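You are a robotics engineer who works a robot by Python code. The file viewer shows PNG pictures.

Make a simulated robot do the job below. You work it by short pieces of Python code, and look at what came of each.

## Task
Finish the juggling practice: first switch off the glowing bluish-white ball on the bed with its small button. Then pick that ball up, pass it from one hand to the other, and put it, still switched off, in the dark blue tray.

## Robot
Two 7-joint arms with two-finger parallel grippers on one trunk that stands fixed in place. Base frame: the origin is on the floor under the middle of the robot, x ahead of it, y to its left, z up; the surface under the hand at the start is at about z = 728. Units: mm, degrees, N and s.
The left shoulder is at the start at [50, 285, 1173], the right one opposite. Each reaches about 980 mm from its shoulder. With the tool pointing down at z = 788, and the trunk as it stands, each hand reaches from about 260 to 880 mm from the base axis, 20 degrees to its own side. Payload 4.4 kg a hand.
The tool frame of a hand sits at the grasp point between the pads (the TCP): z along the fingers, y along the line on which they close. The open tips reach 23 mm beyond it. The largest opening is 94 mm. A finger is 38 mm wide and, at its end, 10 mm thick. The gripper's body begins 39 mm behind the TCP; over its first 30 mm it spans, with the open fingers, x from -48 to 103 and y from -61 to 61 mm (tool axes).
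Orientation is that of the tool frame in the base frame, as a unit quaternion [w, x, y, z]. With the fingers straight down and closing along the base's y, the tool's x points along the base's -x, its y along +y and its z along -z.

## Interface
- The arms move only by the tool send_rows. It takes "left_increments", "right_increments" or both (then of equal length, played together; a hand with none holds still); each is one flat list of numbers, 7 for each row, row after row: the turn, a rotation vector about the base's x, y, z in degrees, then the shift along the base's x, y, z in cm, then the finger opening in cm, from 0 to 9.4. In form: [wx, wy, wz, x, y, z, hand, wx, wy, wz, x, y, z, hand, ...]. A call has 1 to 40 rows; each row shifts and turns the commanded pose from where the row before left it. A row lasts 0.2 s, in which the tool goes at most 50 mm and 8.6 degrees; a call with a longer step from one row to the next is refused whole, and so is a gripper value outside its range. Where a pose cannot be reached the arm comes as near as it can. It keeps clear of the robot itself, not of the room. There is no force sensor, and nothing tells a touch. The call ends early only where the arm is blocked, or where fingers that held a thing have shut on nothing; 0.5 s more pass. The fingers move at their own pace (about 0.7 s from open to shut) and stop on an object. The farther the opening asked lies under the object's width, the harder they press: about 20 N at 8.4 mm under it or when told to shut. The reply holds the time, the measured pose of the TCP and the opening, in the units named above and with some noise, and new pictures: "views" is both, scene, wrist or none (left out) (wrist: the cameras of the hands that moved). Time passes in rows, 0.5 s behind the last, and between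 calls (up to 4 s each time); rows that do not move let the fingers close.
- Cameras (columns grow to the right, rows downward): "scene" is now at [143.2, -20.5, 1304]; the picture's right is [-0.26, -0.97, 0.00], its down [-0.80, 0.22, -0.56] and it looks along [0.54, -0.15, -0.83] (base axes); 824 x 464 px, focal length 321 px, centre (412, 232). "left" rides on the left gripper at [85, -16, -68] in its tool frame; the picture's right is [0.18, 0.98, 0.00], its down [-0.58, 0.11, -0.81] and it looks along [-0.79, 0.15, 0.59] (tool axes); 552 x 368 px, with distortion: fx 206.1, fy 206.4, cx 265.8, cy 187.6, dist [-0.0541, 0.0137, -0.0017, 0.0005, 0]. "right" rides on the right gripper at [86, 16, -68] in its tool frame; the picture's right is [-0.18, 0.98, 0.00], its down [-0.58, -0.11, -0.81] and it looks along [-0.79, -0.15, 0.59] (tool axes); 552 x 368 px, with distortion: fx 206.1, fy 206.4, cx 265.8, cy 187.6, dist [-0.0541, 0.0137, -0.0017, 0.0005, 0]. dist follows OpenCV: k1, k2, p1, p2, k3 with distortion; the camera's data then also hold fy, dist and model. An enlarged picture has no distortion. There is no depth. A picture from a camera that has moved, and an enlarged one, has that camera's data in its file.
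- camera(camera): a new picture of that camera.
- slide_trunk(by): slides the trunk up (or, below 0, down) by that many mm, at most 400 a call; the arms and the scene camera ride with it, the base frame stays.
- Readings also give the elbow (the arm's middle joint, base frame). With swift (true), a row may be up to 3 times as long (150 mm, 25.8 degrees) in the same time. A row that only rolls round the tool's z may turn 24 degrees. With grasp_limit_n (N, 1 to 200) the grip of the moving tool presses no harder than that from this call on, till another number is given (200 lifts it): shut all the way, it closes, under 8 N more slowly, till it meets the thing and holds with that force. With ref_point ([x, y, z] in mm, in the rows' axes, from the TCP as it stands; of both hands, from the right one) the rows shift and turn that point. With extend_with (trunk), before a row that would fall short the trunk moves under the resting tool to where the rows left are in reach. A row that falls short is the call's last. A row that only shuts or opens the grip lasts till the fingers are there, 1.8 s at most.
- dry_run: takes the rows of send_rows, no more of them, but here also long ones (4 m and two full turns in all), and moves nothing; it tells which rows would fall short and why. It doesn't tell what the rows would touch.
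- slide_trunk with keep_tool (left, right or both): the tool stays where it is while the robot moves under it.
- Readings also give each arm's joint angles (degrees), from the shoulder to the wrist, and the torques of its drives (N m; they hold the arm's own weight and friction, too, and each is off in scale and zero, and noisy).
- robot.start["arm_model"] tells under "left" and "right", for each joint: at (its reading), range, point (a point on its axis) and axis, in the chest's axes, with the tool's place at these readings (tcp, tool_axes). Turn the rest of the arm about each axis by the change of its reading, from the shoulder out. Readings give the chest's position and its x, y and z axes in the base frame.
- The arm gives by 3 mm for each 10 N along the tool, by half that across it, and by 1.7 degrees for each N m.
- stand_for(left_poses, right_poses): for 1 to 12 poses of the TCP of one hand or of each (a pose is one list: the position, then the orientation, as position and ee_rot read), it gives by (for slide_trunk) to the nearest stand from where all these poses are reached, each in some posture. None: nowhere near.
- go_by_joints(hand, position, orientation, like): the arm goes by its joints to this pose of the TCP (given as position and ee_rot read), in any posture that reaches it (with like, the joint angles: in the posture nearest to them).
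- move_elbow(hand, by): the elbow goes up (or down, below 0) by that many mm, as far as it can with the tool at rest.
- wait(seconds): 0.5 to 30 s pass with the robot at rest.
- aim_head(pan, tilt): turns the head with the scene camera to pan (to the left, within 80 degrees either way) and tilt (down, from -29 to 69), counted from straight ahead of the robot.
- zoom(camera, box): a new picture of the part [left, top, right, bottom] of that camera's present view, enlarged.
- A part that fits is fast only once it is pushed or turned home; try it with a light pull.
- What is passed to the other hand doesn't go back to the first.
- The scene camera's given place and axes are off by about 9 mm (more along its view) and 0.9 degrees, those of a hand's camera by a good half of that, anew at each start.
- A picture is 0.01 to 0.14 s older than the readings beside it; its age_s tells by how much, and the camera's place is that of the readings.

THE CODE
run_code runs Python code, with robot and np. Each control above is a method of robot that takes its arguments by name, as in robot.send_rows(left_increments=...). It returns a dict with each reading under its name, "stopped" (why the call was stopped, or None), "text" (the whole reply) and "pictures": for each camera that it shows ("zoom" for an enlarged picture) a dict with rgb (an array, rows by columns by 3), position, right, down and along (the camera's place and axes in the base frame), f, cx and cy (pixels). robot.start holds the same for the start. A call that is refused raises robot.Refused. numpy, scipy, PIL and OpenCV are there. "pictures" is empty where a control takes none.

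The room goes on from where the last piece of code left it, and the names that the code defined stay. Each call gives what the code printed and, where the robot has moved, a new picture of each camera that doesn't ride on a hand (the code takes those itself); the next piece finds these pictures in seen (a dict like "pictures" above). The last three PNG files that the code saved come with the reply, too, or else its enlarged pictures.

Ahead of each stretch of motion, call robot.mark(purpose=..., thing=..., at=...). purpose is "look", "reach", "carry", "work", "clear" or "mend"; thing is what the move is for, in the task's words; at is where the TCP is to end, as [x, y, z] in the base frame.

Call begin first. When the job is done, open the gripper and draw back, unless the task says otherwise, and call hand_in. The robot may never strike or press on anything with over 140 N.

Request:
begin()

```text
The code runs in /workdir/runs/start0.
t: 0.0
left_position: [669.2, 228.3, 980.6]
left_ee_rot: [0.0, 0.0, 1.0, 0.0]
left_width: 93.8
left_joint angles: [57.9, 26.3, -43.6, 87.0, 56.5, -115.2, 41.1]
left_joint torques: [33.39, 3.4, 13.45, 4.44, -0.21, 0.31, -0.09]
left_elbow: [382.4, 457.3, 981.4]
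right_position: [625.1, -330.8, 1024.7]
right_ee_rot: [0.0, -0.001, 1.0, 0.0]
right_width: 93.9
right_joint angles: [73.0, 48.5, -64.6, 96.2, -100.0, 103.5, -136.0]
right_joint torques: [24.96, 3.1, 10.04, 0.37, 0.06, -0.08, 0.0]
right_elbow: [333.0, -587.6, 1094.8]
trunk travel left (down, up): [-252.0, 311.0]
chest position: [-0.1, -0.6, 1173.3]
chest axes: [[1.0, -0.0002, 0.0], [0.0002, 1.0, 0.0], [0.0, 0.0, 1.0]]
head pan, tilt: [-15.1, 56.1]
at 0 s; pictures: scene
```

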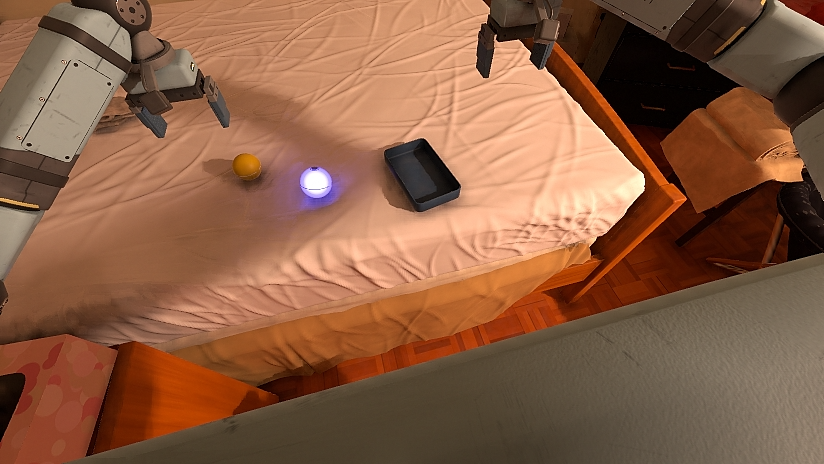

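```python
from PIL import Image
print(robot.start.keys())
print(robot.start['arm_model'])
def save(p,name):
    Image.fromarray(np.asarray(p['rgb']).astype(np.uint8)).save(name)
def info(p):
    return {k:v for k,v in p.items() if k!='rgb'}
z=robot.zoom(camera='scene',box=[286,153,346,213])
print(z['text']); print(info(z['pictures']['zoom']))
zb=z['pictures']['zoom']; save(zb,'zb.png')
l=robot.camera(camera='left'); pl=l['pictures']['left']; save(pl,'l.png'); print(info(pl))
r=robot.camera(camera='right'); pr=r['pictures']['right']; save(pr,'r.png'); print(info(pr))
```

```text
dict_keys(['stopped', 'text', 't', 'left_position', 'left_ee_rot', 'left_width', 'left_joint angles', 'left_joint torques', 'left_elbow', 'right_position', 'right_ee_rot', 'right_width', 'right_joint angles', 'right_joint torques', 'right_elbow', 'trunk travel left (down, up)', 'chest position', 'chest axes', 'head pan, tilt', 'pictures', 'arm_model'])
{'left': {'at': [57.9, 26.26, -43.64, 86.99, 56.5, -115.17, 41.07], 'range': [[-66.0, 170.0], [-23.0, 147.0], [-147.0, 147.0], [2.0, 144.0], [-164.0, 164.0], [-115.0, 115.0], [-172.0, 172.0]], 'point': [[50.0, 209.4, 0.0], [50.0, 285.0, 0.0], [145.7, 340.7, -60.0], [381.9, 458.4, -191.1], [483.8, 391.8, -146.7], [669.3, 230.0, -31.0], [669.3, 230.0, -86.0]], 'axis': [[0.0, -1.0, 0.0], [0.5314, 0.0, 0.8471], [-0.7597, -0.4424, 0.4765], [-0.0954, -0.6491, -0.7547], [-0.6822, 0.5948, -0.4252], [-0.6572, -0.7537, 0.0001], [0.0, 0.0001, 1.0]], 'slides': [False, False, False, False, False, False, False], 'tcp': [669.3, 230.0, -193.0], 'tool_axes': [[-1.0, 0.0002, 0.0], [0.0002, 1.0, -0.0001], [0.0, -0.0001, -1.0]]}, 'right': {'at': [73.04, 48.49, -64.59, 96.18, -100.02, 103.46, -135.96], 'range': [[-66.0, 170.0], [-23.0, 147.0], [-147.0, 147.0], [2.0, 144.0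], [-164.0, 164.0], [-115.0, 115.0], [-172.0, 172.0]], 'point': [[50.0, -209.4, 0.0], [50.0, -285.0, 0.0], [129.9, -379.3, -24.4], [331.7, -587.5, -76.9], [435.5, -514.6, -50.5], [625.7, -330.8, 12.8], [625.7, -330.8, -42.2]], 'axis': [[0.0, -1.0, 0.0], [-0.2917, 0.0, -0.9565], [0.634, -0.7488, -0.1933], [-0.0438, -0.2844, 0.9577], [0.6993, 0.6759, 0.2327], [-0.6949, 0.7191, 0.0001], [-0.0001, 0.0, -1.0]], 'slides': [False, False, False, False, False, False, False], 'tcp': [625.7, -330.8, -149.2], 'tool_axes': [[-1.0, 0.0002, 0.0001], [0.0002, 1.0, 0.0], [-0.0001, 0.0, -1.0]]}}
7.73 times; it has an f, cx and cy of its own
{'position': array([ 143.2,  -20.5, 1304. ]), 'right': array([-0.2611, -0.9653,  0.    ]), 'down': array([-0.8014,  0.2167, -0.5575]), 'along': array([ 0.5382, -0.1455, -0.8302]), 'f': 2481.4, 'cx': 1154.4, 'cy': 610.9, 'age_s': 0.021}
{'position': array([ 585.4,  214.7, 1049.3]), 'right': array([-0.1834,  0.9831,  0.0012]), 'down': array([0.5819, 0.1075, 0.8062]), 'along': array([ 0.7924,  0.1485, -0.5917]), 'f': 206.1, 'cx': 265.8, 'cy': 187.6, 'fy': 206.4, 'dist': array([-0.0541,  0.0137, -0.0017,  0.0005,  0.    ]), 'model': 'radial', 'age_s': 0.029}
{'position': array([ 538.5, -315.2, 1091.4]), 'right': array([ 0.186 ,  0.9825, -0.0011]), 'down': array([ 0.5808, -0.1091,  0.8066]), 'along': array([ 0.7925, -0.1508, -0.591 ]), 'f': 206.1, 'cx': 265.8, 'cy': 187.6, 'fy': 206.4, 'dist': array([-0.0541,  0.0137, -0.0017,  0.0005,  0.    ]), 'model': 'radial', 'age_s': 0.046}
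at 0 s; pictures: zb.png, l.png, r.png
```

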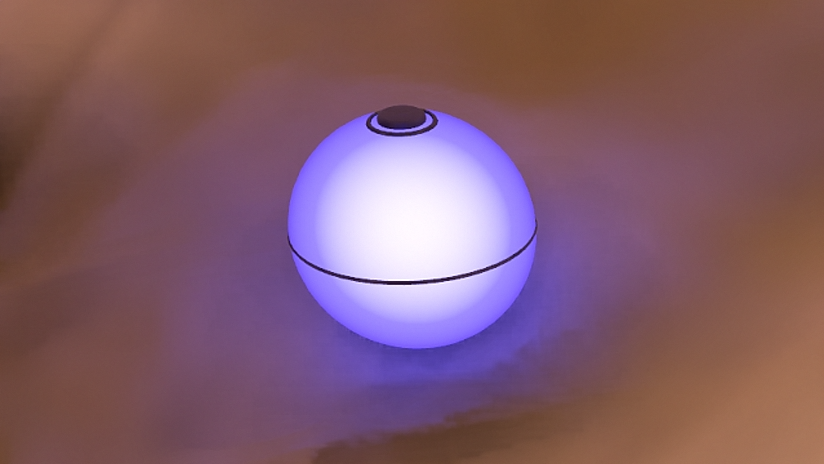

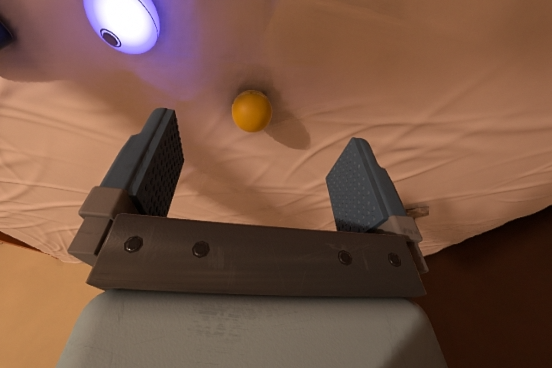

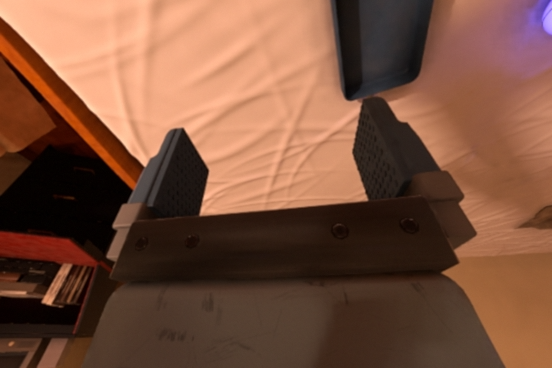

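```python
z=robot.zoom(camera='left',box=[65,0,185,80]); zl=z['pictures']['zoom']; save(zl,'zl.png'); print(z['text'],info(zl),zl['rgb'].shape)
z=robot.zoom(camera='scene',box=[350,130,500,220]); zt=z['pictures']['zoom']; save(zt,'zt.png'); print(z['text'],info(zt))
z=robot.zoom(camera='right',box=[300,0,480,120]); zr=z['pictures']['zoom']; save(zr,'zr.png'); print(z['text'],info(zr))
```

```text
4.27 times; it has an f, cx and cy of its own {'position': array([ 585.4,  214.7, 1049.3]), 'right': array([-0.1834,  0.9831,  0.0012]), 'down': array([0.5819, 0.1075, 0.8062]), 'along': array([ 0.7924,  0.1485, -0.5917]), 'f': 879.3, 'cx': 903.5, 'cy': 839.0, 'age_s': 0.029} (372, 552, 3)
5.15 times; it has an f, cx and cy of its own {'position': array([ 143.2,  -20.5, 1304. ]), 'right': array([-0.2611, -0.9653,  0.    ]), 'down': array([-0.8014,  0.2167, -0.5575]), 'along': array([ 0.5382, -0.1455, -0.8302]), 'f': 1654.2, 'cx': 345.0, 'cy': 525.9, 'age_s': 0.021}
2.90 times; it has an f, cx and cy of its own {'position': array([ 538.5, -315.2, 1091.4]), 'right': array([ 0.186 ,  0.9825, -0.0011]), 'down': array([ 0.5808, -0.1091,  0.8066]), 'along': array([ 0.7925, -0.1508, -0.591 ]), 'f': 596.9, 'cx': -99.6, 'cy': 568.3, 'age_s': 0.046}
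at 0 s; pictures: zl.png, zt.png, zr.png
```

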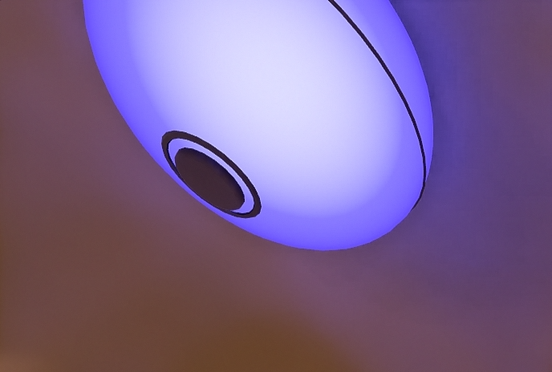

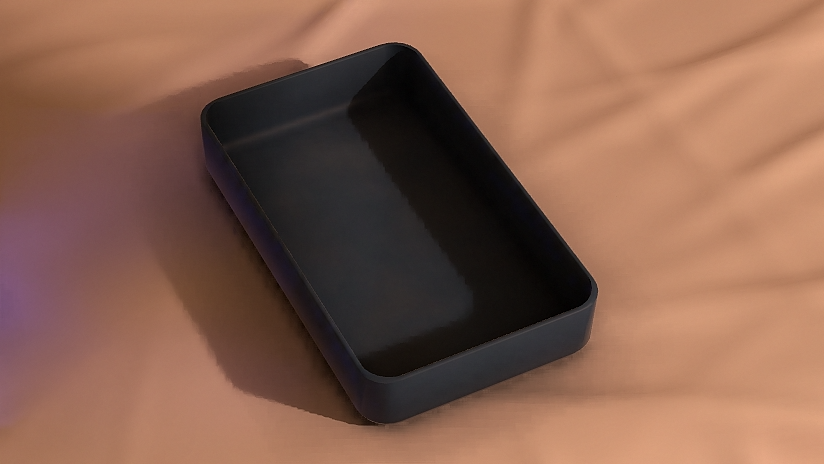

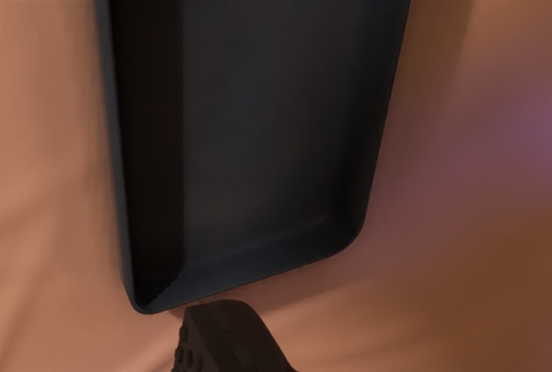

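```python
import cv2
from scipy.spatial.transform import Rotation as Ro
from scipy.optimize import least_squares
np.set_printoptions(precision=2,suppress=True,linewidth=150)
def ray(p,u,v):
    if 'dist' in p:
        K=np.array([[p['f'],0,p['cx']],[0,p['fy'],p['cy']],[0,0,1]])
        x,y=cv2.undistortPointsIter(np.array([[[u,v]]],float),K,np.array(p['dist']),None,None,(3,100,1e-9))[0,0]
    else: x,y=(u-p['cx'])/p['f'],(v-p['cy'])/p['f']
    d=x*np.array(p['right'])+y*np.array(p['down'])+np.array(p['along'])
    return np.array(p['position'],float),d/np.linalg.norm(d)
def tri(*rs):
    A=np.zeros((3,3));b=np.zeros(3)
    for o,d in rs:
        M=np.eye(3)-np.outer(d,d);A+=M;b+=M@o
    P=np.linalg.solve(A,b)
    return P,[round(float(np.linalg.norm(np.cross(P-o,d))),1) for o,d in rs]
def atz(r,z):
    o,d=r;return o+d*(z-o[2])/d[2]
def proj(p,P):
    q=np.array(P)-p['position'];c=np.array([q@p['right'],q@p['down'],q@p['along']])
    if 'dist' in p:
        K=np.array([[p['f'],0,p['cx']],[0,p['fy'],p['cy']],[0,0,1]])
        return cv2.projectPoints(c[None],np.zeros(3),np.zeros(3),K,np.array(p['dist']))[0][0,0]
    return np.array([p['cx']+p['f']*c[0]/c[2],p['cy']+p['f']*c[1]/c[2]])
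def cone(p,pts):
    D=np.array([ray(p,*q)[1] for q in pts]);a=np.linalg.lstsq(D,np.ones(len(D)),rcond=None)[0]
    n=np.linalg.norm(a);return (np.array(p['position'],float),a/n),np.arccos(1/n),np.degrees(np.arccos(D@a/n)).std()
print('button',tri(ray(zb,402,115),ray(zl,208,180)))
cs=cone(zb,[(288,226),(537,228),(417,348),(323,140),(500,145),(330,312),(500,313),(355,118),(460,119)])
cl=cone(zl,[(83,5),(95,60),(130,130),(160,167),(260,235),(320,250),(380,235),(415,205),(433,140),(420,65),(393,5)])
C,e=tri(cs[0],cl[0]);print(C,e,cs[1:],cl[1:])
print([np.linalg.norm(C-c[0][0])*np.sin(c[1]) for c in(cs,cl)])
s0=robot.start['pictures']['scene']
print('orange',tri(ray(s0,247,166),ray(pl,251.5,111)))
print('tray',tri(ray(zt,410,45),ray(zr,140,313)),tri(ray(zt,204,108),ray(zr,356,244)))
for q in [(204,108),(410,45),(597,292),(372,380)]:print(atz(ray(zt,*q),765))
for nm,q in [('L',(163,136)),('L',(227,126)),('R',(483,76)),('R',(539,68))]:print(nm,atz(ray(s0,*q),957.6 if nm=='L' else 1001.7))
```

```text
button (array([698.38,  55.89, 786.75]), [3.5, 3.5])
[685.3   62.39 754.12] [4.2, 4.2] (np.float64(0.04529210957441932), np.float64(0.018308687094645445)) (np.float64(0.10659640459074118), np.float64(0.03312988508579774))
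[np.float64(35.162151180250966), np.float64(36.90419727892239)]
orange (array([791.74, 223.24, 744.18]), [6.8, 6.8])
tray (array([ 748.99, -216.5 ,  772.4 ]), [0.3, 0.3]) (array([ 730.13, -111.46,  773.16]), [0.4, 0.4])
[ 739.71 -112.74  765.  ]
[ 757.06 -219.3   765.  ]
[ 582.04 -252.35  765.  ]
[ 560.46 -144.98  765.  ]
L [655.18 260.77 957.6 ]
L [654.42 161.49 957.6 ]
R [ 613.54 -271.57 1001.7 ]
R [ 611.35 -374.35 1001.7 ]
at 0 s; pictures: none, as the robot has not moved
```

```python
z=robot.zoom(camera='scene',box=[115,65,255,145]); zfl=z['pictures']['zoom']; save(zfl,'zfl.png'); print(info(zfl))
z=robot.zoom(camera='scene',box=[450,5,590,85]); zfr=z['pictures']['zoom']; save(zfr,'zfr.png'); print(info(zfr))
z=robot.zoom(camera='left',box=[90,60,430,280]); zfw=z['pictures']['zoom']; save(zfw,'zfw.png'); print(info(zfw))
```

```text
{'position': array([ 143.2,  -20.5, 1304. ]), 'right': array([-0.26, -0.97,  0.  ]), 'down': array([-0.8 ,  0.22, -0.56]), 'along': array([ 0.54, -0.15, -0.83]), 'f': 1861.0, 'cx': 1728.6, 'cy': 968.6, 'age_s': 0.021}
{'position': array([ 143.2,  -20.5, 1304. ]), 'right': array([-0.26, -0.97,  0.  ]), 'down': array([-0.8 ,  0.22, -0.56]), 'along': array([ 0.54, -0.15, -0.83]), 'f': 1861.0, 'cx': -214.4, 'cy': 1316.6, 'age_s': 0.021}
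{'position': array([ 585.4,  214.7, 1049.3]), 'right': array([-0.18,  0.98,  0.  ]), 'down': array([0.58, 0.11, 0.81]), 'along': array([ 0.79,  0.15, -0.59]), 'f': 320.5, 'cx': 286.1, 'cy': 214.0, 'age_s': 0.029}
at 0 s; pictures: zfl.png, zfr.png, zfw.png
```

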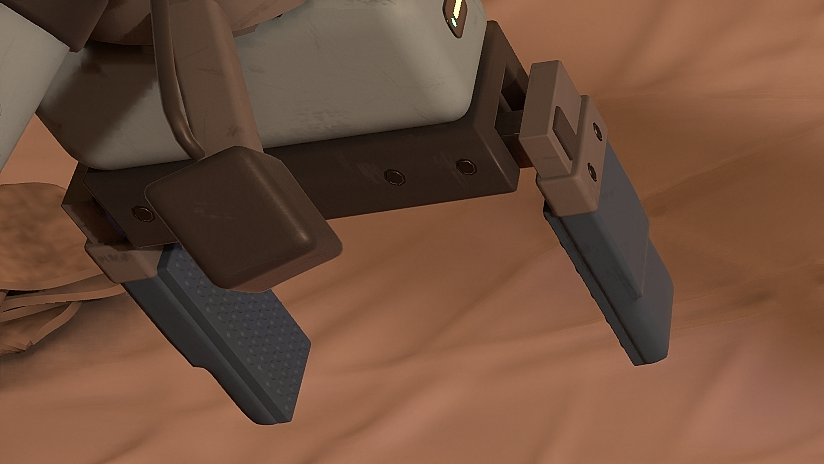

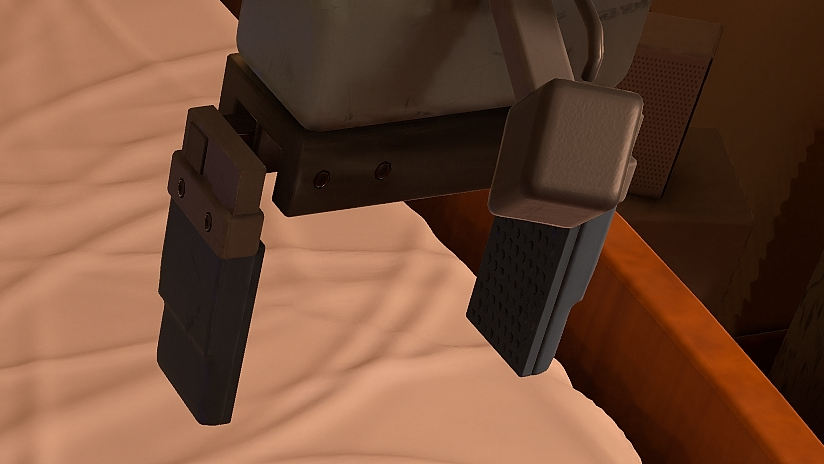

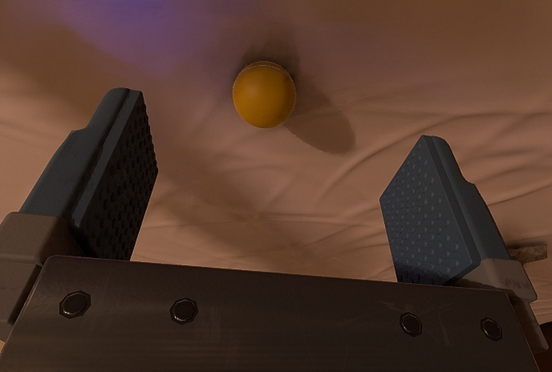

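```python
def R_of(q): return Ro.from_quat([q[1],q[2],q[3],q[0]]).as_matrix()
def q_of(R):
    q=Ro.from_matrix(R).as_quat();return [q[3],q[0],q[1],q[2]]
S=robot.start
def pose(s,h): return np.array(s[h+'_position'],float),R_of(s[h+'_ee_rot'])
z=robot.zoom(camera='right',box=[110,60,450,280]); zfw2=z['pictures']['zoom']
from PIL import ImageDraw
def overlay(p,pts,name,sc=2):
    im=Image.fromarray(np.asarray(p['rgb']).astype(np.uint8))
    im=Image.fromarray((255*(np.asarray(im)/255.)**0.6).astype(np.uint8)).resize((im.width*sc,im.height*sc),Image.LANCZOS)
    d=ImageDraw.Draw(im)
    for P in pts:
        u,v=(proj(p,P))*sc; d.ellipse([u-2,v-2,u+2,v+2],fill=(0,255,0))
    im.save(name)
for p,h,n in[(zfl,'left',None),(zfr,'right',None),(zfw,'left','a.png'),(zfw2,'right','b.png')]:
    P,R=pose(S,h);pts=[]
    for y in(47,-47):
        for x in(19,-19):
            W=P+R@np.array([x,y,23]);pts.append(W);print(h,x,y,proj(p,W))
    if n: overlay(p,pts,n)
```

```text
left 19 47 [225.46 432.35]
left -19 47 [248.29 347.37]
left 19 -47 [582.13 374.78]
left -19 -47 [591.17 294.05]
right 19 47 [246.6  419.83]
right -19 47 [196.45 351.27]
right 19 -47 [540.76 373.04]
right -19 -47 [481.32 307.8 ]
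left 19 47 [419.16 130.92]
left -19 47 [376.04 197.18]
left 19 -47 [143.34  87.22]
left -19 -47 [159.14 170.62]
right 19 47 [389.52  98.82]
right -19 47 [375.63 178.74]
right 19 -47 [117.71 141.65]
right -19 -47 [161.14 204.92]
at 0 s; pictures: a.png, b.png
```

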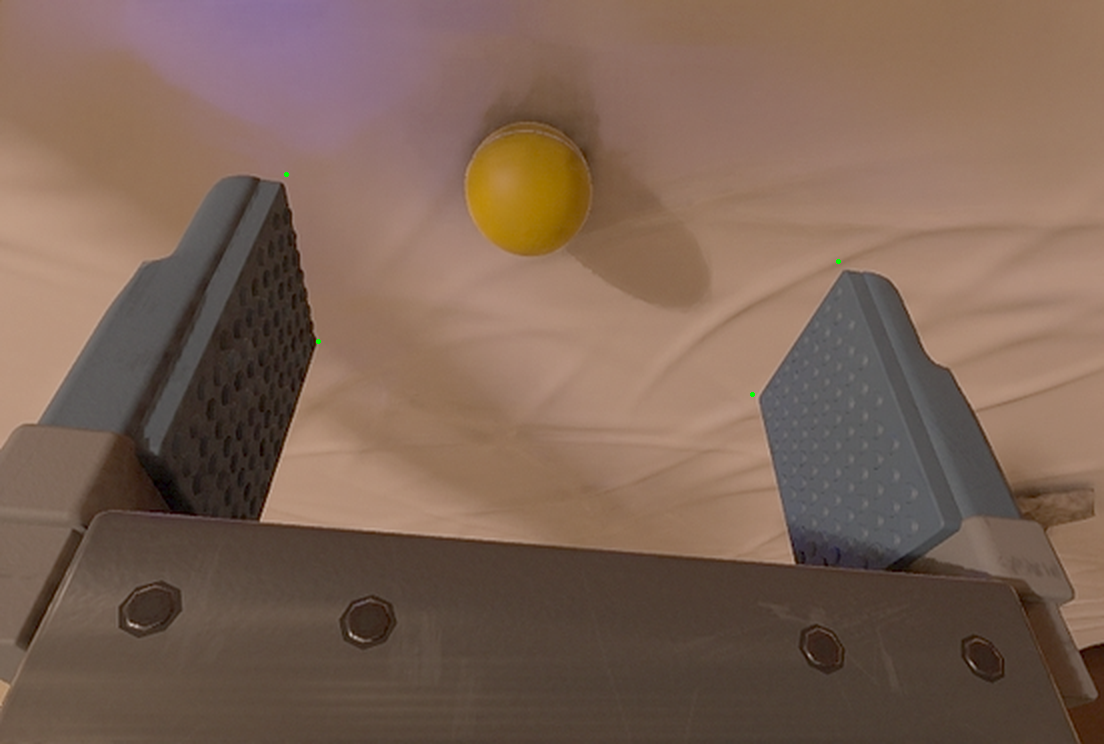

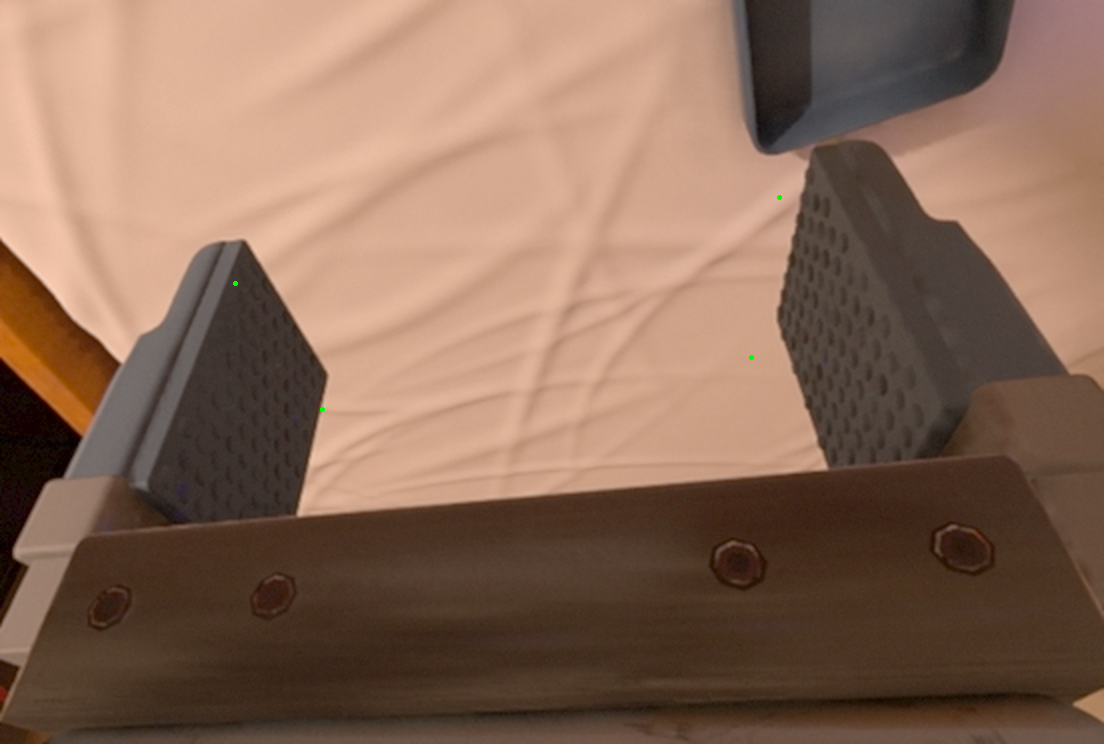

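```python
z=robot.zoom(camera='scene',box=[217,136,277,196]); zo=z['pictures']['zoom']; save(zo,'zo.png')
def corr(p,c):
    q=dict(p);M=np.array([p['right'],p['down'],p['along']]).T
    q['position']=np.array(p['position'])+M@c[:3]
    M2=M@Ro.from_rotvec(np.radians(c[3:6])).as_matrix()
    q['right'],q['down'],q['along']=M2.T;return q
def outline(p,c0,r0,chan,n=72,w=0.18):
    im=cv2.GaussianBlur(chan(np.asarray(p['rgb']).astype(np.float32)),(0,0),1.0)
    from scipy.ndimage import map_coordinates as mc
    out=[]
    for a in np.linspace(0,2*np.pi,n,endpoint=False):
        rs=np.arange(r0*(1-w),r0*(1+w),0.25);u=c0[0]+rs*np.cos(a);v=c0[1]+rs*np.sin(a)
        g=np.gradient(mc(im,[v,u],order=1));i=np.argmin(g);out.append((u[i]+.5,v[i]+.5))
    return out
ball_s=[(288,226),(537,228),(417,348),(323,140),(500,145),(330,312),(500,313),(355,118),(460,119)]
ball_l=[(83,5),(95,60),(130,130),(160,167),(260,235),(320,250),(380,235),(415,205),(433,140),(420,65),(393,5)]
PL0,RL0=pose(S,'left');PR0,RR0=pose(S,'right')
extra=[]
def sph(p,pts,C,R,sig):
    o=[]
    for q in pts:
        O,d=ray(p,*q);o.append((np.linalg.norm(np.cross(C-O,d))-R)/sig)
    return o
def pt(p,q,W,sig):
    O,d=ray(p,*q);return list(np.cross(W-O,d)/sig)
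def res(x):
    cS,cL,cR=x[0:6],x[6:12],x[12:18];hw,hg,tz=x[18:21];sx,sy1,sy2,sz=x[21:25]
    C=x[25:28];R=x[28];B=x[29:32];Og=x[32:35];T1=x[35:38];T2=x[38:41]
    r=list(cS/[5,5,9,.55,.55,.55])+list(cL/[3,3,5,.35,.35,.35])+list(cR/[3,3,5,.35,.35,.35])+[(hw-18.5)/.7,(hg-47.3)/.5,(tz-22.7)/.5]
    def F(P,Rm,a,b):return P+Rm@np.array([a*hw,b*hg,tz])
    def Sc(P,Rm,y):return P+Rm@np.array([sx,y,sz])
    p=corr(zfw,cL)
    for q,a,b in[((423,135),1,1),((380,199),-1,1),((141,90.5),1,-1),((157.5,171),-1,-1)]:r+=pt(p,q,F(PL0,RL0,a,b),.4)
    for q,y in[((75,304),-sy2),((184,310.5),-sy1),((411,324),sy1),((491.5,329),sy2)]:r+=pt(p,q,Sc(PL0,RL0,y),.25)
    p=corr(zfw2,cR)
    for q,a,b in[((407,73),1,1),((389.5,159),-1,1),((122,120),1,-1),((163.5,188),-1,-1)]:r+=pt(p,q,F(PR0,RR0,a,b),.4)
    for q,y in[((54.5,303.5),-sy2),((136.5,297.5),-sy1),((369,281.5),sy1),((481.5,274),sy2)]:r+=pt(p,q,Sc(PR0,RR0,y),.25)
    p=corr(zfl,cS)
    for q,a,b in[((290,422),1,1),((311,343),-1,1),((635,365),1,-1)]:r+=pt(p,q,F(PL0,RL0,a,b),.8)
    for q,y in[((466,167),-sy2),((394,177),-sy1),((143,213),sy2)]:r+=pt(p,q,Sc(PL0,RL0,y),.8)
    p=corr(zfr,cS)
    for q,a,b in[((231,423),1,1),((522,377),1,-1),((467,315),-1,-1)]:r+=pt(p,q,F(PR0,RR0,a,b),.8)
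    for q,y in[((322,180),sy2),((383,171),sy1)]:r+=pt(p,q,Sc(PR0,RR0,y),.8)
    r+=sph(corr(zb,cS),ball_s,C,R,.5)+sph(corr(zl,cL),ball_l,C,R,.5)
    r+=pt(corr(zb,cS),(402,114),B,.7)+pt(corr(zl,cL),(208,180),B,.7)
    r+=pt(corr(s0,cS),(247,166.5),Og,2)+pt(corr(zfw,cL),(264.3,94.5),Og,1)
    r+=pt(corr(zt,cS),(410,45),T1,2)+pt(corr(zr,cR),(140,313),T1,2)+pt(corr(zt,cS),(204,108),T2,2)+pt(corr(zr,cR),(356,244),T2,2)
    for f in extra:r+=f(x)
    return np.array(r)
x0=np.r_[np.zeros(18),19,47,23,20,30,50,-48,685,62,754,36,698,56,787,791,223,744,749,-216,772,730,-111,773]
sol=least_squares(res,x0);x=sol.x
sd=np.sqrt(np.diag(np.linalg.inv(sol.jac.T@sol.jac)))
print(sol.cost,len(sol.fun));
for n,a,b in[('cS',0,6),('cL',6,12),('cR',12,18),('fing',18,25),('C,R',25,29),('B',29,32),('O',32,35),('T',35,41)]:print(n,x[a:b],sd[a:b])
cS,cL,cR=x[0:6],x[6:12],x[12:18];C=x[25:28];Rb=x[28];B=x[29:32];print(B-C,np.linalg.norm(B-C))
for q in [(204,108),(410,45),(597,292),(372,380)]:print(atz(ray(corr(zt,cS),*q),(x[37]+x[40])/2))
```

```text
14.613362585667517 146
cS [  4.3    9.3  -19.65   0.1   -0.46  -0.17] [2.52 2.31 1.27 0.22 0.19 0.1 ]
cL [-0.61 -1.14  1.15 -0.07  0.03 -0.01] [0.37 0.63 0.78 0.23 0.19 0.13]
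cR [-2.71  7.98  3.51  0.29 -0.16 -0.3 ] [0.36 0.62 0.78 0.24 0.19 0.14]
fing [ 18.37  47.71  22.82  25.64  21.57  39.31 -47.47] [0.2  0.26 0.49 0.64 0.23 0.36 0.7 ]
C,R [681.    68.51 758.17  35.92] [1.31 0.38 1.42 0.15]
B [693.44  62.47 791.95] [1.5  0.66 1.69]
O [777.71 227.74 757.36] [4.25 1.29 5.46]
T [ 762.97 -217.85  759.36  742.93 -108.04  760.13] [3.99 1.57 4.41 3.39 1.74 3.75]
[12.43 -6.04 33.78] 36.50344565228178
[ 742.59 -108.28  759.74]
[ 760.79 -218.09  759.74]
[ 579.8  -253.17  759.74]
[ 557.1  -142.73  759.74]
at 0 s; pictures: zo.png
```

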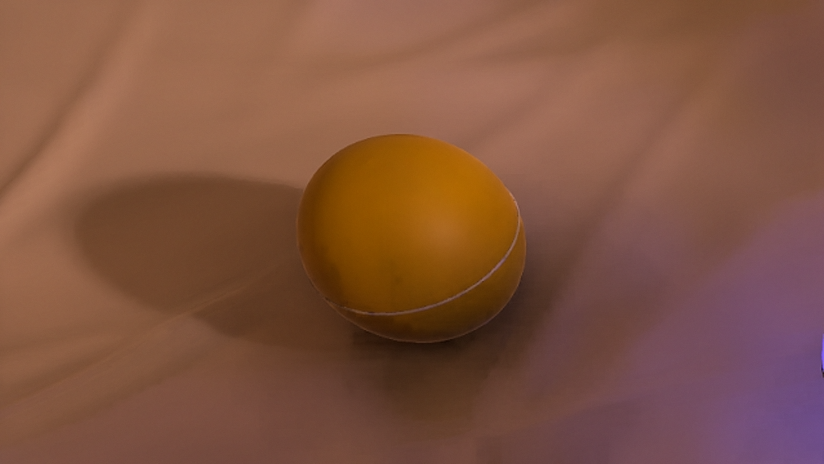

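```python
from scipy.spatial.transform import Slerp
def un(v):v=np.array(v,float);return v/np.linalg.norm(v)
def frame(z,y):
    z=un(z);y=np.array(y,float);y=un(y-z*(y@z));return np.array([np.cross(y,z),y,z]).T
def rot(ax,deg):return Ro.from_rotvec(un(ax)*np.radians(deg)).as_matrix()
def ang(a,b):return np.degrees(np.arccos(np.clip(un(a)@un(b),-1,1)))
def rows_of(P0,R0,seq):
    out=[]
    for P,R,w in seq:
        out+=list(np.degrees(Ro.from_matrix(R@R0.T).as_rotvec()))+list((P-P0)/10)+[w/10];P0,R0=P,R
    return [float(v) for v in out]
def bez(ctrl,s):
    c=[np.array(p,float) for p in ctrl]
    while len(c)>1:c=[(1-s)*a+s*b for a,b in zip(c,c[1:])]
    return c[0]
def sm(s,a=0,b=1):
    t=np.clip((s-a)/(b-a),0,1);return t*t*(3-2*t)
def path(ctrl,R0,R1,w0,w1,n,rw=(0,1),ww=(0,1)):
    sl=Slerp([0,1],Ro.from_matrix([R0,R1]));seq=[]
    for i in range(1,n+1):
        t=i/n
        seq.append((bez(ctrl,sm(t)),sl(sm(t,*rw)).as_matrix(),w0+(w1-w0)*float(np.clip((t-ww[0])/(ww[1]-ww[0]),0,1))))
    return seq
def chk(rows):
    a=np.array(rows).reshape(-1,7);return len(a),np.linalg.norm(a[:,:3],axis=1).max().round(1),(np.linalg.norm(a[:,3:6],axis=1).max()*10).round(1)
b=un(B-C);az=un([b[0],b[1],0])
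Rp=frame(-un(b+0.12*np.array([0,0,1])),-az)
Rg=frame([0,0,-1],-az)
H=np.array([600,-20,930.])
RLh=frame([0,-np.cos(np.radians(17)),-np.sin(np.radians(17))],[0,0,-1])
RRh=frame([0,np.cos(np.radians(13)),-np.sin(np.radians(13))],[1,0,0])
tl=un([0.983,0.186,0]);ts=np.cross([0,0,1],tl);TC=np.array([660,-180.5,762.])
RRp=frame(np.sin(np.radians(20))*ts+[0,0,-np.cos(np.radians(20))],tl)
bl=Rg.T@b;br=RRh.T@RLh@bl;print('button in L',bl,'in R',br,'final',RRp@br)
print(Rp,Rg,RLh,RRh,RRp,sep='\n')
Pp=B-Rp[:,2]*23
seqL=[(Pp-Rp[:,2]*45,Rp,0),(Pp,Rp,0),(C+[0,0,80],Rg,94),(C+[0,0,10],Rg,94),(C+[0,0,80],Rg,94),(H-RLh[:,2]*10,RLh,94)]
print(robot.dry_run(left_increments=rows_of(PL0,RL0,seqL))['text'])
seqR=[(H-RRh[:,2]*100,RRh,94),(H-RRh[:,2]*10,RRh,94),(TC+[0,0,80]-RRp[:,2]*10,RRp,94),(TC-RRp[:,2]*10,RRp,94)]
d=robot.dry_run(right_increments=rows_of(PR0,RR0,seqR));print(d['text'],d.keys())
```

```text
button in L [ 0.   -0.38 -0.93] in R [ 0.79 -0.    0.61] final [-0.18  0.94 -0.3 ]
[[-0.44 -0.85 -0.31]
 [-0.9   0.41  0.15]
 [ 0.    0.34 -0.94]]
[[-0.44 -0.9   0.  ]
 [-0.9   0.44  0.  ]
 [-0.    0.   -1.  ]]
[[-1.    0.    0.  ]
 [ 0.    0.29 -0.96]
 [-0.   -0.96 -0.29]]
[[-0.    1.    0.  ]
 [ 0.22  0.    0.97]
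 [ 0.97  0.   -0.22]]
[[-0.17  0.98 -0.06]
 [ 0.92  0.19  0.34]
 [ 0.34  0.   -0.94]]
every row is in reach
every row is in reach dict_keys(['stopped', 'text', 'every row is in reach', 'pictures'])
at 0 s; pictures: scene
```

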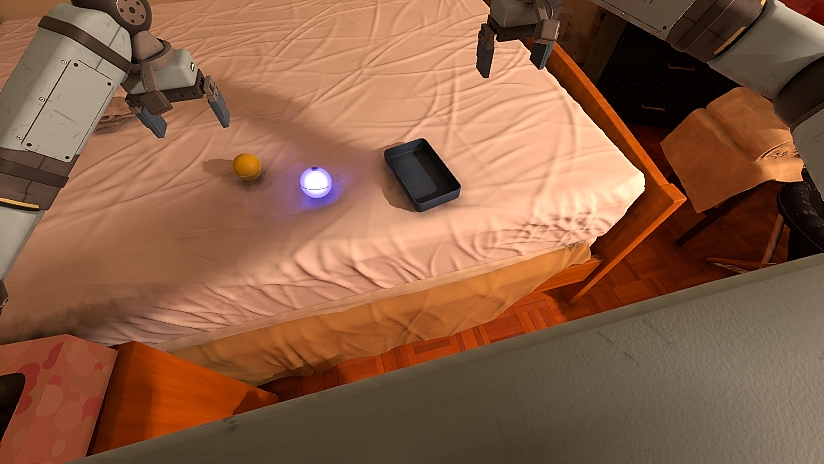

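```python
pre=Pp-Rp[:,2]*40
seq=path([PL0,pre-Rp[:,2]*50,pre],RL0,Rp,94,0,13,ww=(0.1,0.7))
rows=rows_of(PL0,RL0,seq);print(chk(rows))
d=robot.dry_run(left_increments=rows);print(d['text'])
if d['text'].startswith('every row'):
    robot.mark(purpose='reach',thing='button of the glowing ball',at=[float(v) for v in pre])
    s1=robot.send_rows(left_increments=rows,views='both');print(s1['text'],pre)
    p1=s1['pictures']['left'];save(p1,'l.png')
    u,v=proj(corr(p1,cL),C);print(u,v)
    z1=robot.zoom(camera='left',box=[int(u-110),max(0,int(v-75)),int(u+110),int(v+75)])['pictures']['zoom']
    overlay(corr(z1,cL),[C,B],'a.png')
    zs1=robot.zoom(camera='scene',box=[256,120,376,205])['pictures']['zoom'];save(zs1,'s.png')
```

```text
(13, np.float64(7.7), np.float64(32.0))
every row is in reach
t: 3.1
left_position: [713.7, 57.1, 849.9]
left_ee_rot: [-0.092, -0.524, 0.834, 0.147]
left_width: 0.0
left_joint angles: [67.6, 0.2, -66.1, 43.4, 62.4, -108.4, 103.7]
left_joint torques: [38.6, -4.43, 10.16, 3.93, 0.01, 0.11, 0.0]
left_elbow: [439.8, 267.7, 1020.7]
right_position: [625.1, -330.7, 1024.7]
right_ee_rot: [0.0, -0.001, 1.0, 0.0]
right_width: 93.9
right_joint angles: [73.0, 48.5, -64.6, 96.2, -100.0, 103.4, -136.0]
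right_joint torques: [25.0, 2.42, 10.6, 0.64, 0.13, -0.08, 0.17]
right_elbow: [333.0, -587.6, 1094.8]
left joints allow a turn about the tool's z of: [270.0, -70.0]
trunk travel left (down, up): [-252.0, 311.0]
chest position: [-0.1, -0.5, 1173.4]
chest axes: [[1.0, -0.0001, 0.0], [0.0001, 1.0, -0.0001], [0.0, 0.0001, 1.0]]
head pan, tilt: [-15.1, 56.1] [712.74  53.09 851.18]
269.84642473395354 83.66913181612964
at 3 s; pictures: scene, l.png, a.png, s.png
```

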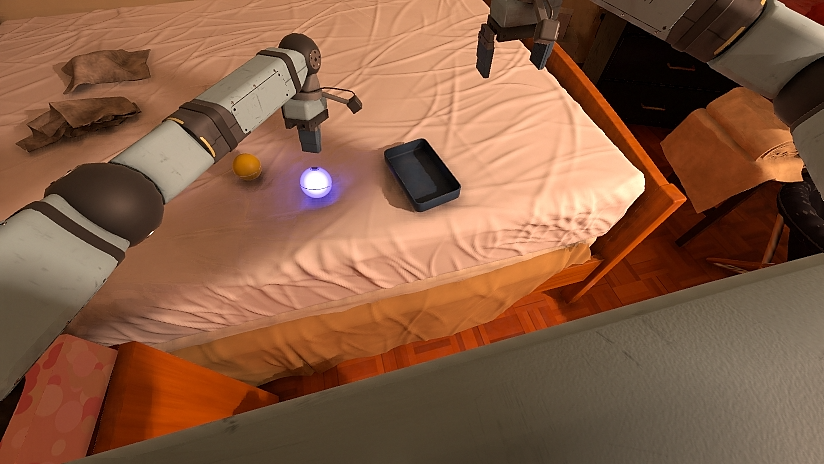

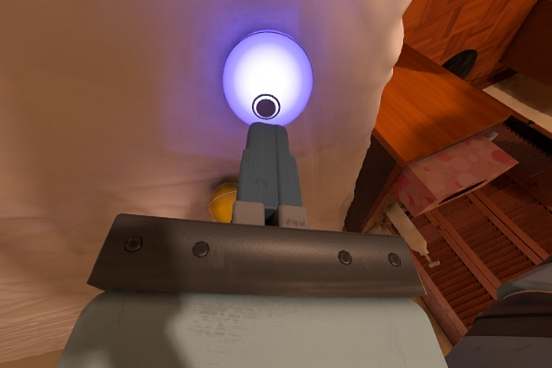

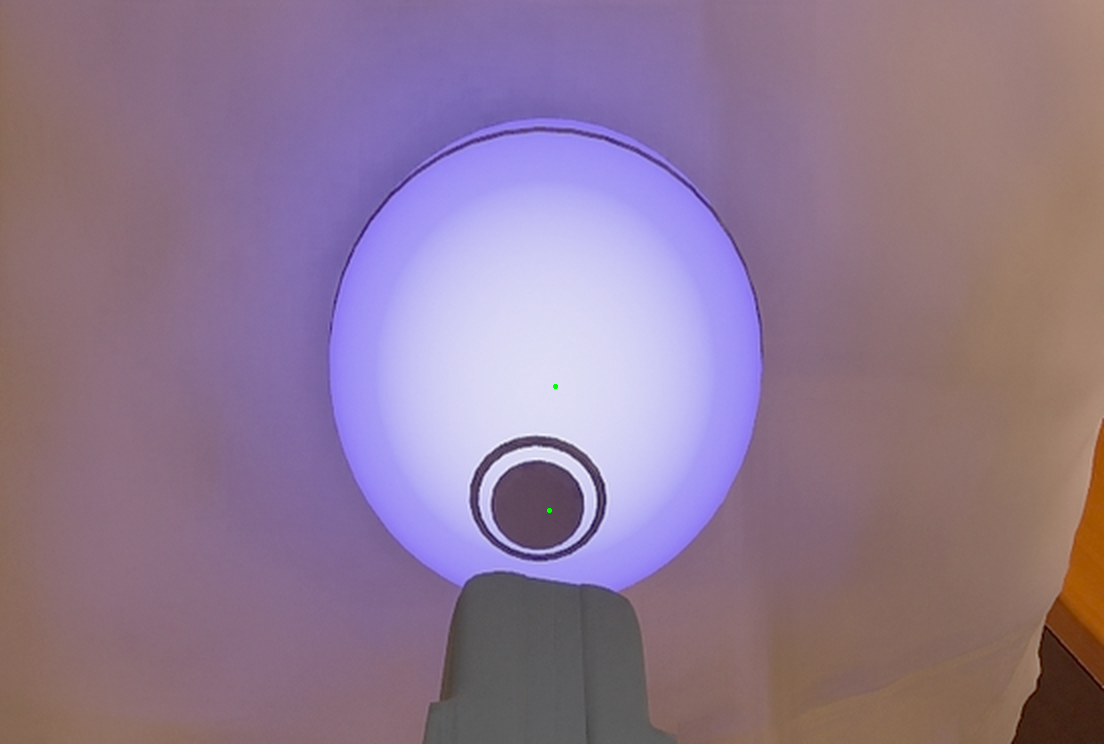

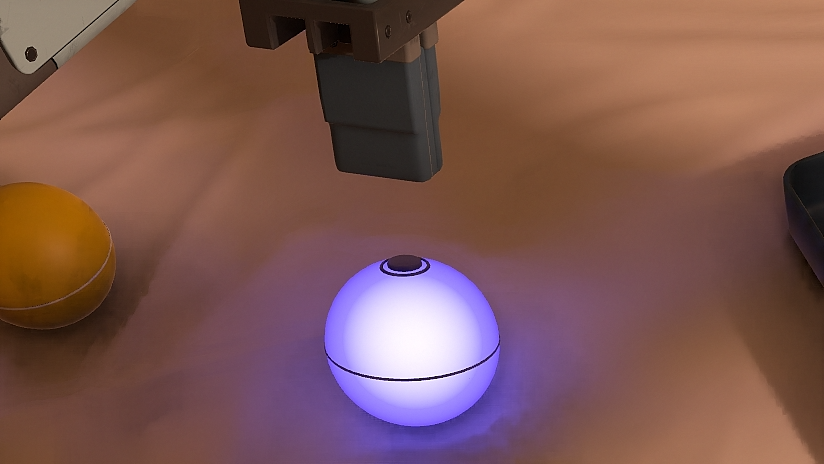

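```python
c=robot.camera(camera='left');print(c['text'],c.keys());print(info(c['pictures']['left']),info(p1),info(z1),sep='\n')
b1=[(u/2,v/2) for u,v in[(329,360),(763,360),(545,118),(350,470),(400,545),(455,587),(630,588),(690,541),(740,466),(460,139),(630,139)]]
ol=outline(z1,(273,182),115,lambda im:im[...,2],n=48,w=0.14)
ol=[q for q in ol if (q[1]>185 and not(220<q[0]<325 and q[1]>270))]+[(272.5,59)]
cc=cone(corr(z1,cL),ol);print(cc,cc[0][0]+cc[0][1]*Rb/np.sin(cc[1]))
extra[:]=[lambda x:sph(corr(z1,x[6:12]),ol,x[25:28],x[28],.6)+pt(corr(z1,x[6:12]),(269,252.5),x[29:32],.4)]
sol=least_squares(res,x);x=sol.x
sd=np.sqrt(np.diag(np.linalg.inv(sol.jac.T@sol.jac)));print(sol.cost)
for n,a,b_ in[('cS',0,6),('cL',6,12),('cR',12,18),('fing',18,25),('C,R',25,29),('B',29,32),('O',32,35),('T',35,41)]:print(n,x[a:b_],sd[a:b_])
cS,cL,cR=x[0:6],x[6:12],x[12:18];C=x[25:28];Rb=x[28];B=x[29:32];print(B-C,np.linalg.norm(B-C))
P1,R1=pose(s1,'left');print('in tool',R1.T@(B-P1),R1.T@(C-P1),np.degrees(Ro.from_matrix(R1@Rp.T).as_rotvec()))
```

```text
taken dict_keys(['stopped', 'text', 'taken', 'pictures'])
{'position': array([712.3, -38.4, 909.6]), 'right': array([-0.91,  0.24,  0.34]), 'down': array([0.41, 0.45, 0.8 ]), 'along': array([ 0.04,  0.86, -0.5 ]), 'f': 206.1, 'cx': 265.8, 'cy': 187.6, 'fy': 206.4, 'dist': array([-0.05,  0.01, -0.  ,  0.  ,  0.  ]), 'model': 'radial', 'age_s': 0.031}
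{'position': array([712.3, -38.4, 909.6]), 'right': array([-0.91,  0.24,  0.34]), 'down': array([0.41, 0.45, 0.8 ]), 'along': array([ 0.04,  0.86, -0.5 ]), 'f': 206.1, 'cx': 265.8, 'cy': 187.6, 'fy': 206.4, 'dist': array([-0.05,  0.01, -0.  ,  0.  ,  0.  ]), 'model': 'radial', 'age_s': 0.031}
{'position': array([712.3, -38.4, 909.6]), 'right': array([-0.91,  0.24,  0.34]), 'down': array([0.41, 0.45, 0.8 ]), 'along': array([ 0.04,  0.86, -0.5 ]), 'f': 488.9, 'cx': 268.3, 'cy': 442.2, 'age_s': 0.031}
((array([712.43, -38.06, 907.91]), array([-0.16,  0.57, -0.81])), np.float64(0.19348406578427427), np.float64(0.01628621241594264)) [682.57  68.25 757.26]
15.708375570256566
cS [  4.3    9.76 -19.2    0.15  -0.47  -0.17] [2.46 1.94 1.05 0.18 0.18 0.1 ]
cL [-0.86 -1.48  1.43 -0.21  0.17 -0.03] [0.31 0.52 0.68 0.19 0.14 0.11]
cR [-2.66  7.75  3.75  0.24 -0.17 -0.3 ] [0.36 0.56 0.7  0.22 0.19 0.14]
fing [ 18.35  47.62  22.87  25.51  21.6   39.35 -47.17] [0.19 0.24 0.49 0.6  0.23 0.35 0.62]
C,R [682.38  68.63 756.99  35.98] [0.38 0.35 0.64 0.12]
B [694.67  62.31 790.58] [0.44 0.5  0.77]
O [779.41 228.43 755.88] [3.91 1.15 5.17]
T [ 763.39 -217.94  759.21  743.38 -108.12  759.92] [3.97 1.56 4.39 3.36 1.73 3.73]
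[12.29 -6.32 33.59] 36.32550104880185
in tool [ 3.6  -2.02 62.37] [ 3.27 -0.51 98.67] [0.06 0.04 0.19]
at 3 s; pictures: none, as the robot has not moved
```

```python
b=un(B-C);az=un([b[0],b[1],0])
surf=C+b*Rb-R1[:,2]*23   # TCP with the tips flush on the shell
zt_=R1[:,2]
seq=[(P1+(surf-zt_*28-P1)*0.7,R1,0)]+[(surf+zt_*d,R1,0) for d in(-18,-9,-4,-1.5,0.7,2.5)]
rows=rows_of(P1,R1,seq);print(chk(rows))
robot.mark(purpose='work',thing='button of the glowing ball',at=[float(v) for v in seq[-1][0]])
s2=robot.send_rows(left_increments=rows,views='both');print(s2['text'],seq[-1][0])
save(s2['pictures']['left'],'l.png')
zs2=robot.zoom(camera='scene',box=[286,153,346,213])['pictures']['zoom'];save(zs2,'s.png')
```

```text
(7, np.float64(0.0), np.float64(13.6))
t: 4.9
left_position: [700.0, 56.5, 812.0]
left_ee_rot: [-0.092, -0.524, 0.834, 0.147]
left_width: 0.0
left_joint angles: [65.0, 1.1, -68.2, 44.7, 62.8, -105.5, 104.5]
left_joint torques: [35.92, -4.09, 9.17, 3.6, -0.04, 0.22, -0.03]
left_elbow: [433.6, 273.0, 1003.7]
right_position: [624.9, -330.8, 1024.9]
right_ee_rot: [0.0, -0.001, 1.0, 0.0]
right_width: 93.9
right_joint angles: [73.0, 48.5, -64.6, 96.2, -100.0, 103.4, -136.0]
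right_joint torques: [25.29, 3.73, 10.42, 0.84, 0.0, -0.07, 0.03]
right_elbow: [333.0, -587.6, 1094.8]
left joints allow a turn about the tool's z of: [270.0, -70.0]
trunk travel left (down, up): [-252.0, 311.0]
chest position: [-0.4, -0.6, 1173.3]
chest axes: [[1.0, 0.0, 0.0003], [0.0, 1.0, 0.0001], [-0.0003, -0.0001, 1.0]]
head pan, tilt: [-15.1, 56.1] [700.86  59.32 809.53]
at 5 s; pictures: scene, l.png, s.png
```

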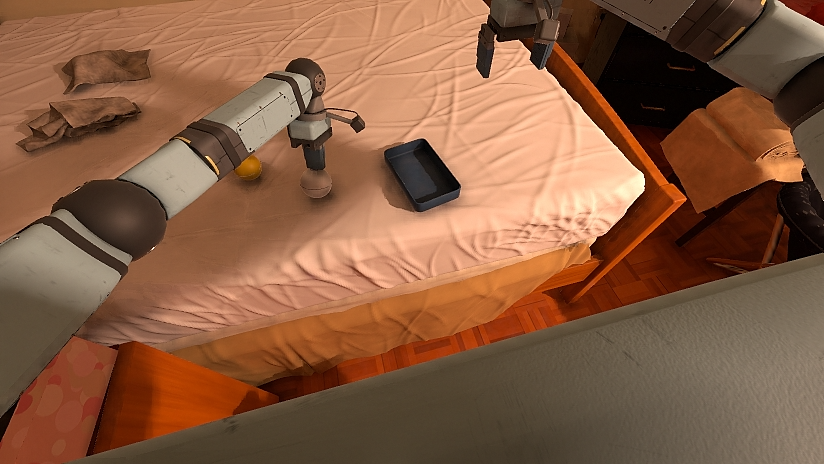

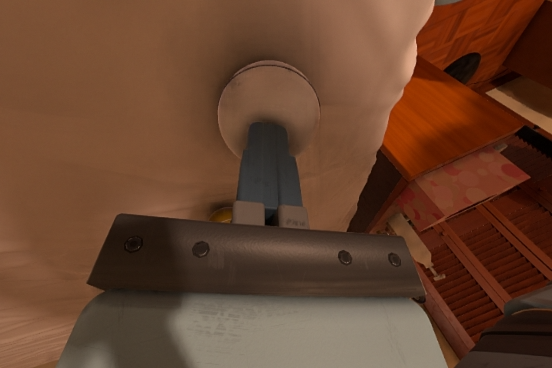

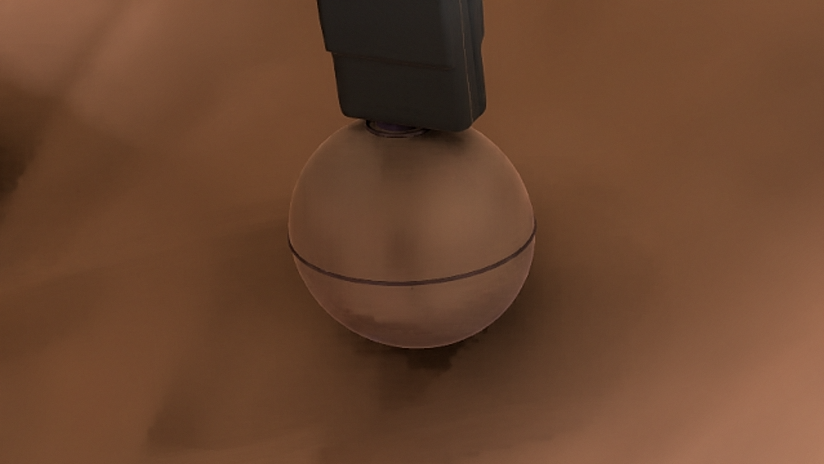

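```python
cmdL=[pre+(seq[-1][0]-P1),Rp]
Rg=frame(np.sin(np.radians(8))*az+[0,0,-np.cos(np.radians(8))],-az)
pg=C-Rg[:,2]*72
P0=cmdL[0]
seq=[(P0-Rp[:,2]*5,Rp,0)]
sl=Slerp([0,1],Ro.from_matrix([Rp,Rg]))
for s_,r_,w_ in[(0.18,0.03,0),(0.4,0.25,20),(0.63,0.55,60),(0.85,0.85,94),(1,1,94)]:
    seq.append((bez([P0-Rp[:,2]*5,P0-Rp[:,2]*30,pg-Rg[:,2]*14,pg],s_),sl(r_).as_matrix(),w_))
for P,R,w in seq:print(R.T@(C-P),w)
rows=rows_of(*cmdL,seq);print(chk(rows))
robot.mark(purpose='reach',thing='ball',at=[float(v) for v in C-Rg[:,2]*9])
s3=robot.send_rows(left_increments=rows,views='both');cmdL=list(seq[-1][:2]);print(s3['text'],pg)
p3=s3['pictures']['left'];u,v=proj(corr(p3,cL),C)
z3=robot.zoom(camera='left',box=[int(u-110),max(0,int(v-75)),int(u+110),int(v+75)])['pictures']['zoom']
def ring(p,C,R,n=24):
    d=C-p['position'];L=np.linalg.norm(d);d=d/L;e=un(np.cross(d,[0.1,0.2,1]));f=np.cross(d,e)
    return [C-d*R*R/L+R*np.sqrt(1-R*R/L/L)*(np.cos(a)*e+np.sin(a)*f) for a in np.linspace(0,2*np.pi,n,endpoint=False)]
overlay(corr(z3,cL),[B]+ring(corr(z3,cL),C,Rb),'a.png')
zs3=robot.zoom(camera='scene',box=[256,130,376,210])['pictures']['zoom'];save(zs3,'s.png')
```

```text
[-4.32  1.96 62.95] 0
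[-3.93 -0.55 73.09] 0
[-2.71 -2.95 78.49] 20
[-1.25 -4.69 79.41] 60
[-0.25 -3.04 76.75] 94
[-0. -0. 72.] 94
(6, np.float64(8.4), np.float64(13.4))
t: 6.5
left_position: [673.5, 74.3, 828.3]
left_ee_rot: [0.036, -0.518, 0.853, -0.058]
left_width: 93.8
left_joint angles: [57.1, 16.9, -64.8, 78.0, 52.8, -88.8, 114.7]
left_joint torques: [33.38, -2.49, 13.75, 5.54, -0.15, 0.29, -0.03]
left_elbow: [394.8, 389.2, 964.0]
right_position: [625.2, -330.8, 1024.6]
right_ee_rot: [0.0, -0.001, 1.0, 0.0]
right_width: 93.9
right_joint angles: [73.0, 48.5, -64.6, 96.2, -100.0, 103.5, -136.0]
right_joint torques: [24.6, 3.78, 11.07, 0.95, 0.03, 0.02, 0.21]
right_elbow: [333.0, -587.6, 1094.8]
left joints allow a turn about the tool's z of: [290.0, -90.0]
trunk travel left (down, up): [-252.0, 311.0]
chest position: [0.0, -0.7, 1173.3]
chest axes: [[1.0, 0.0001, -0.0001], [-0.0001, 1.0, 0.0002], [0.0001, -0.0002, 1.0]]
head pan, tilt: [-15.1, 56.1] [673.47  73.21 828.29]
at 6 s; pictures: scene, a.png, s.png
```

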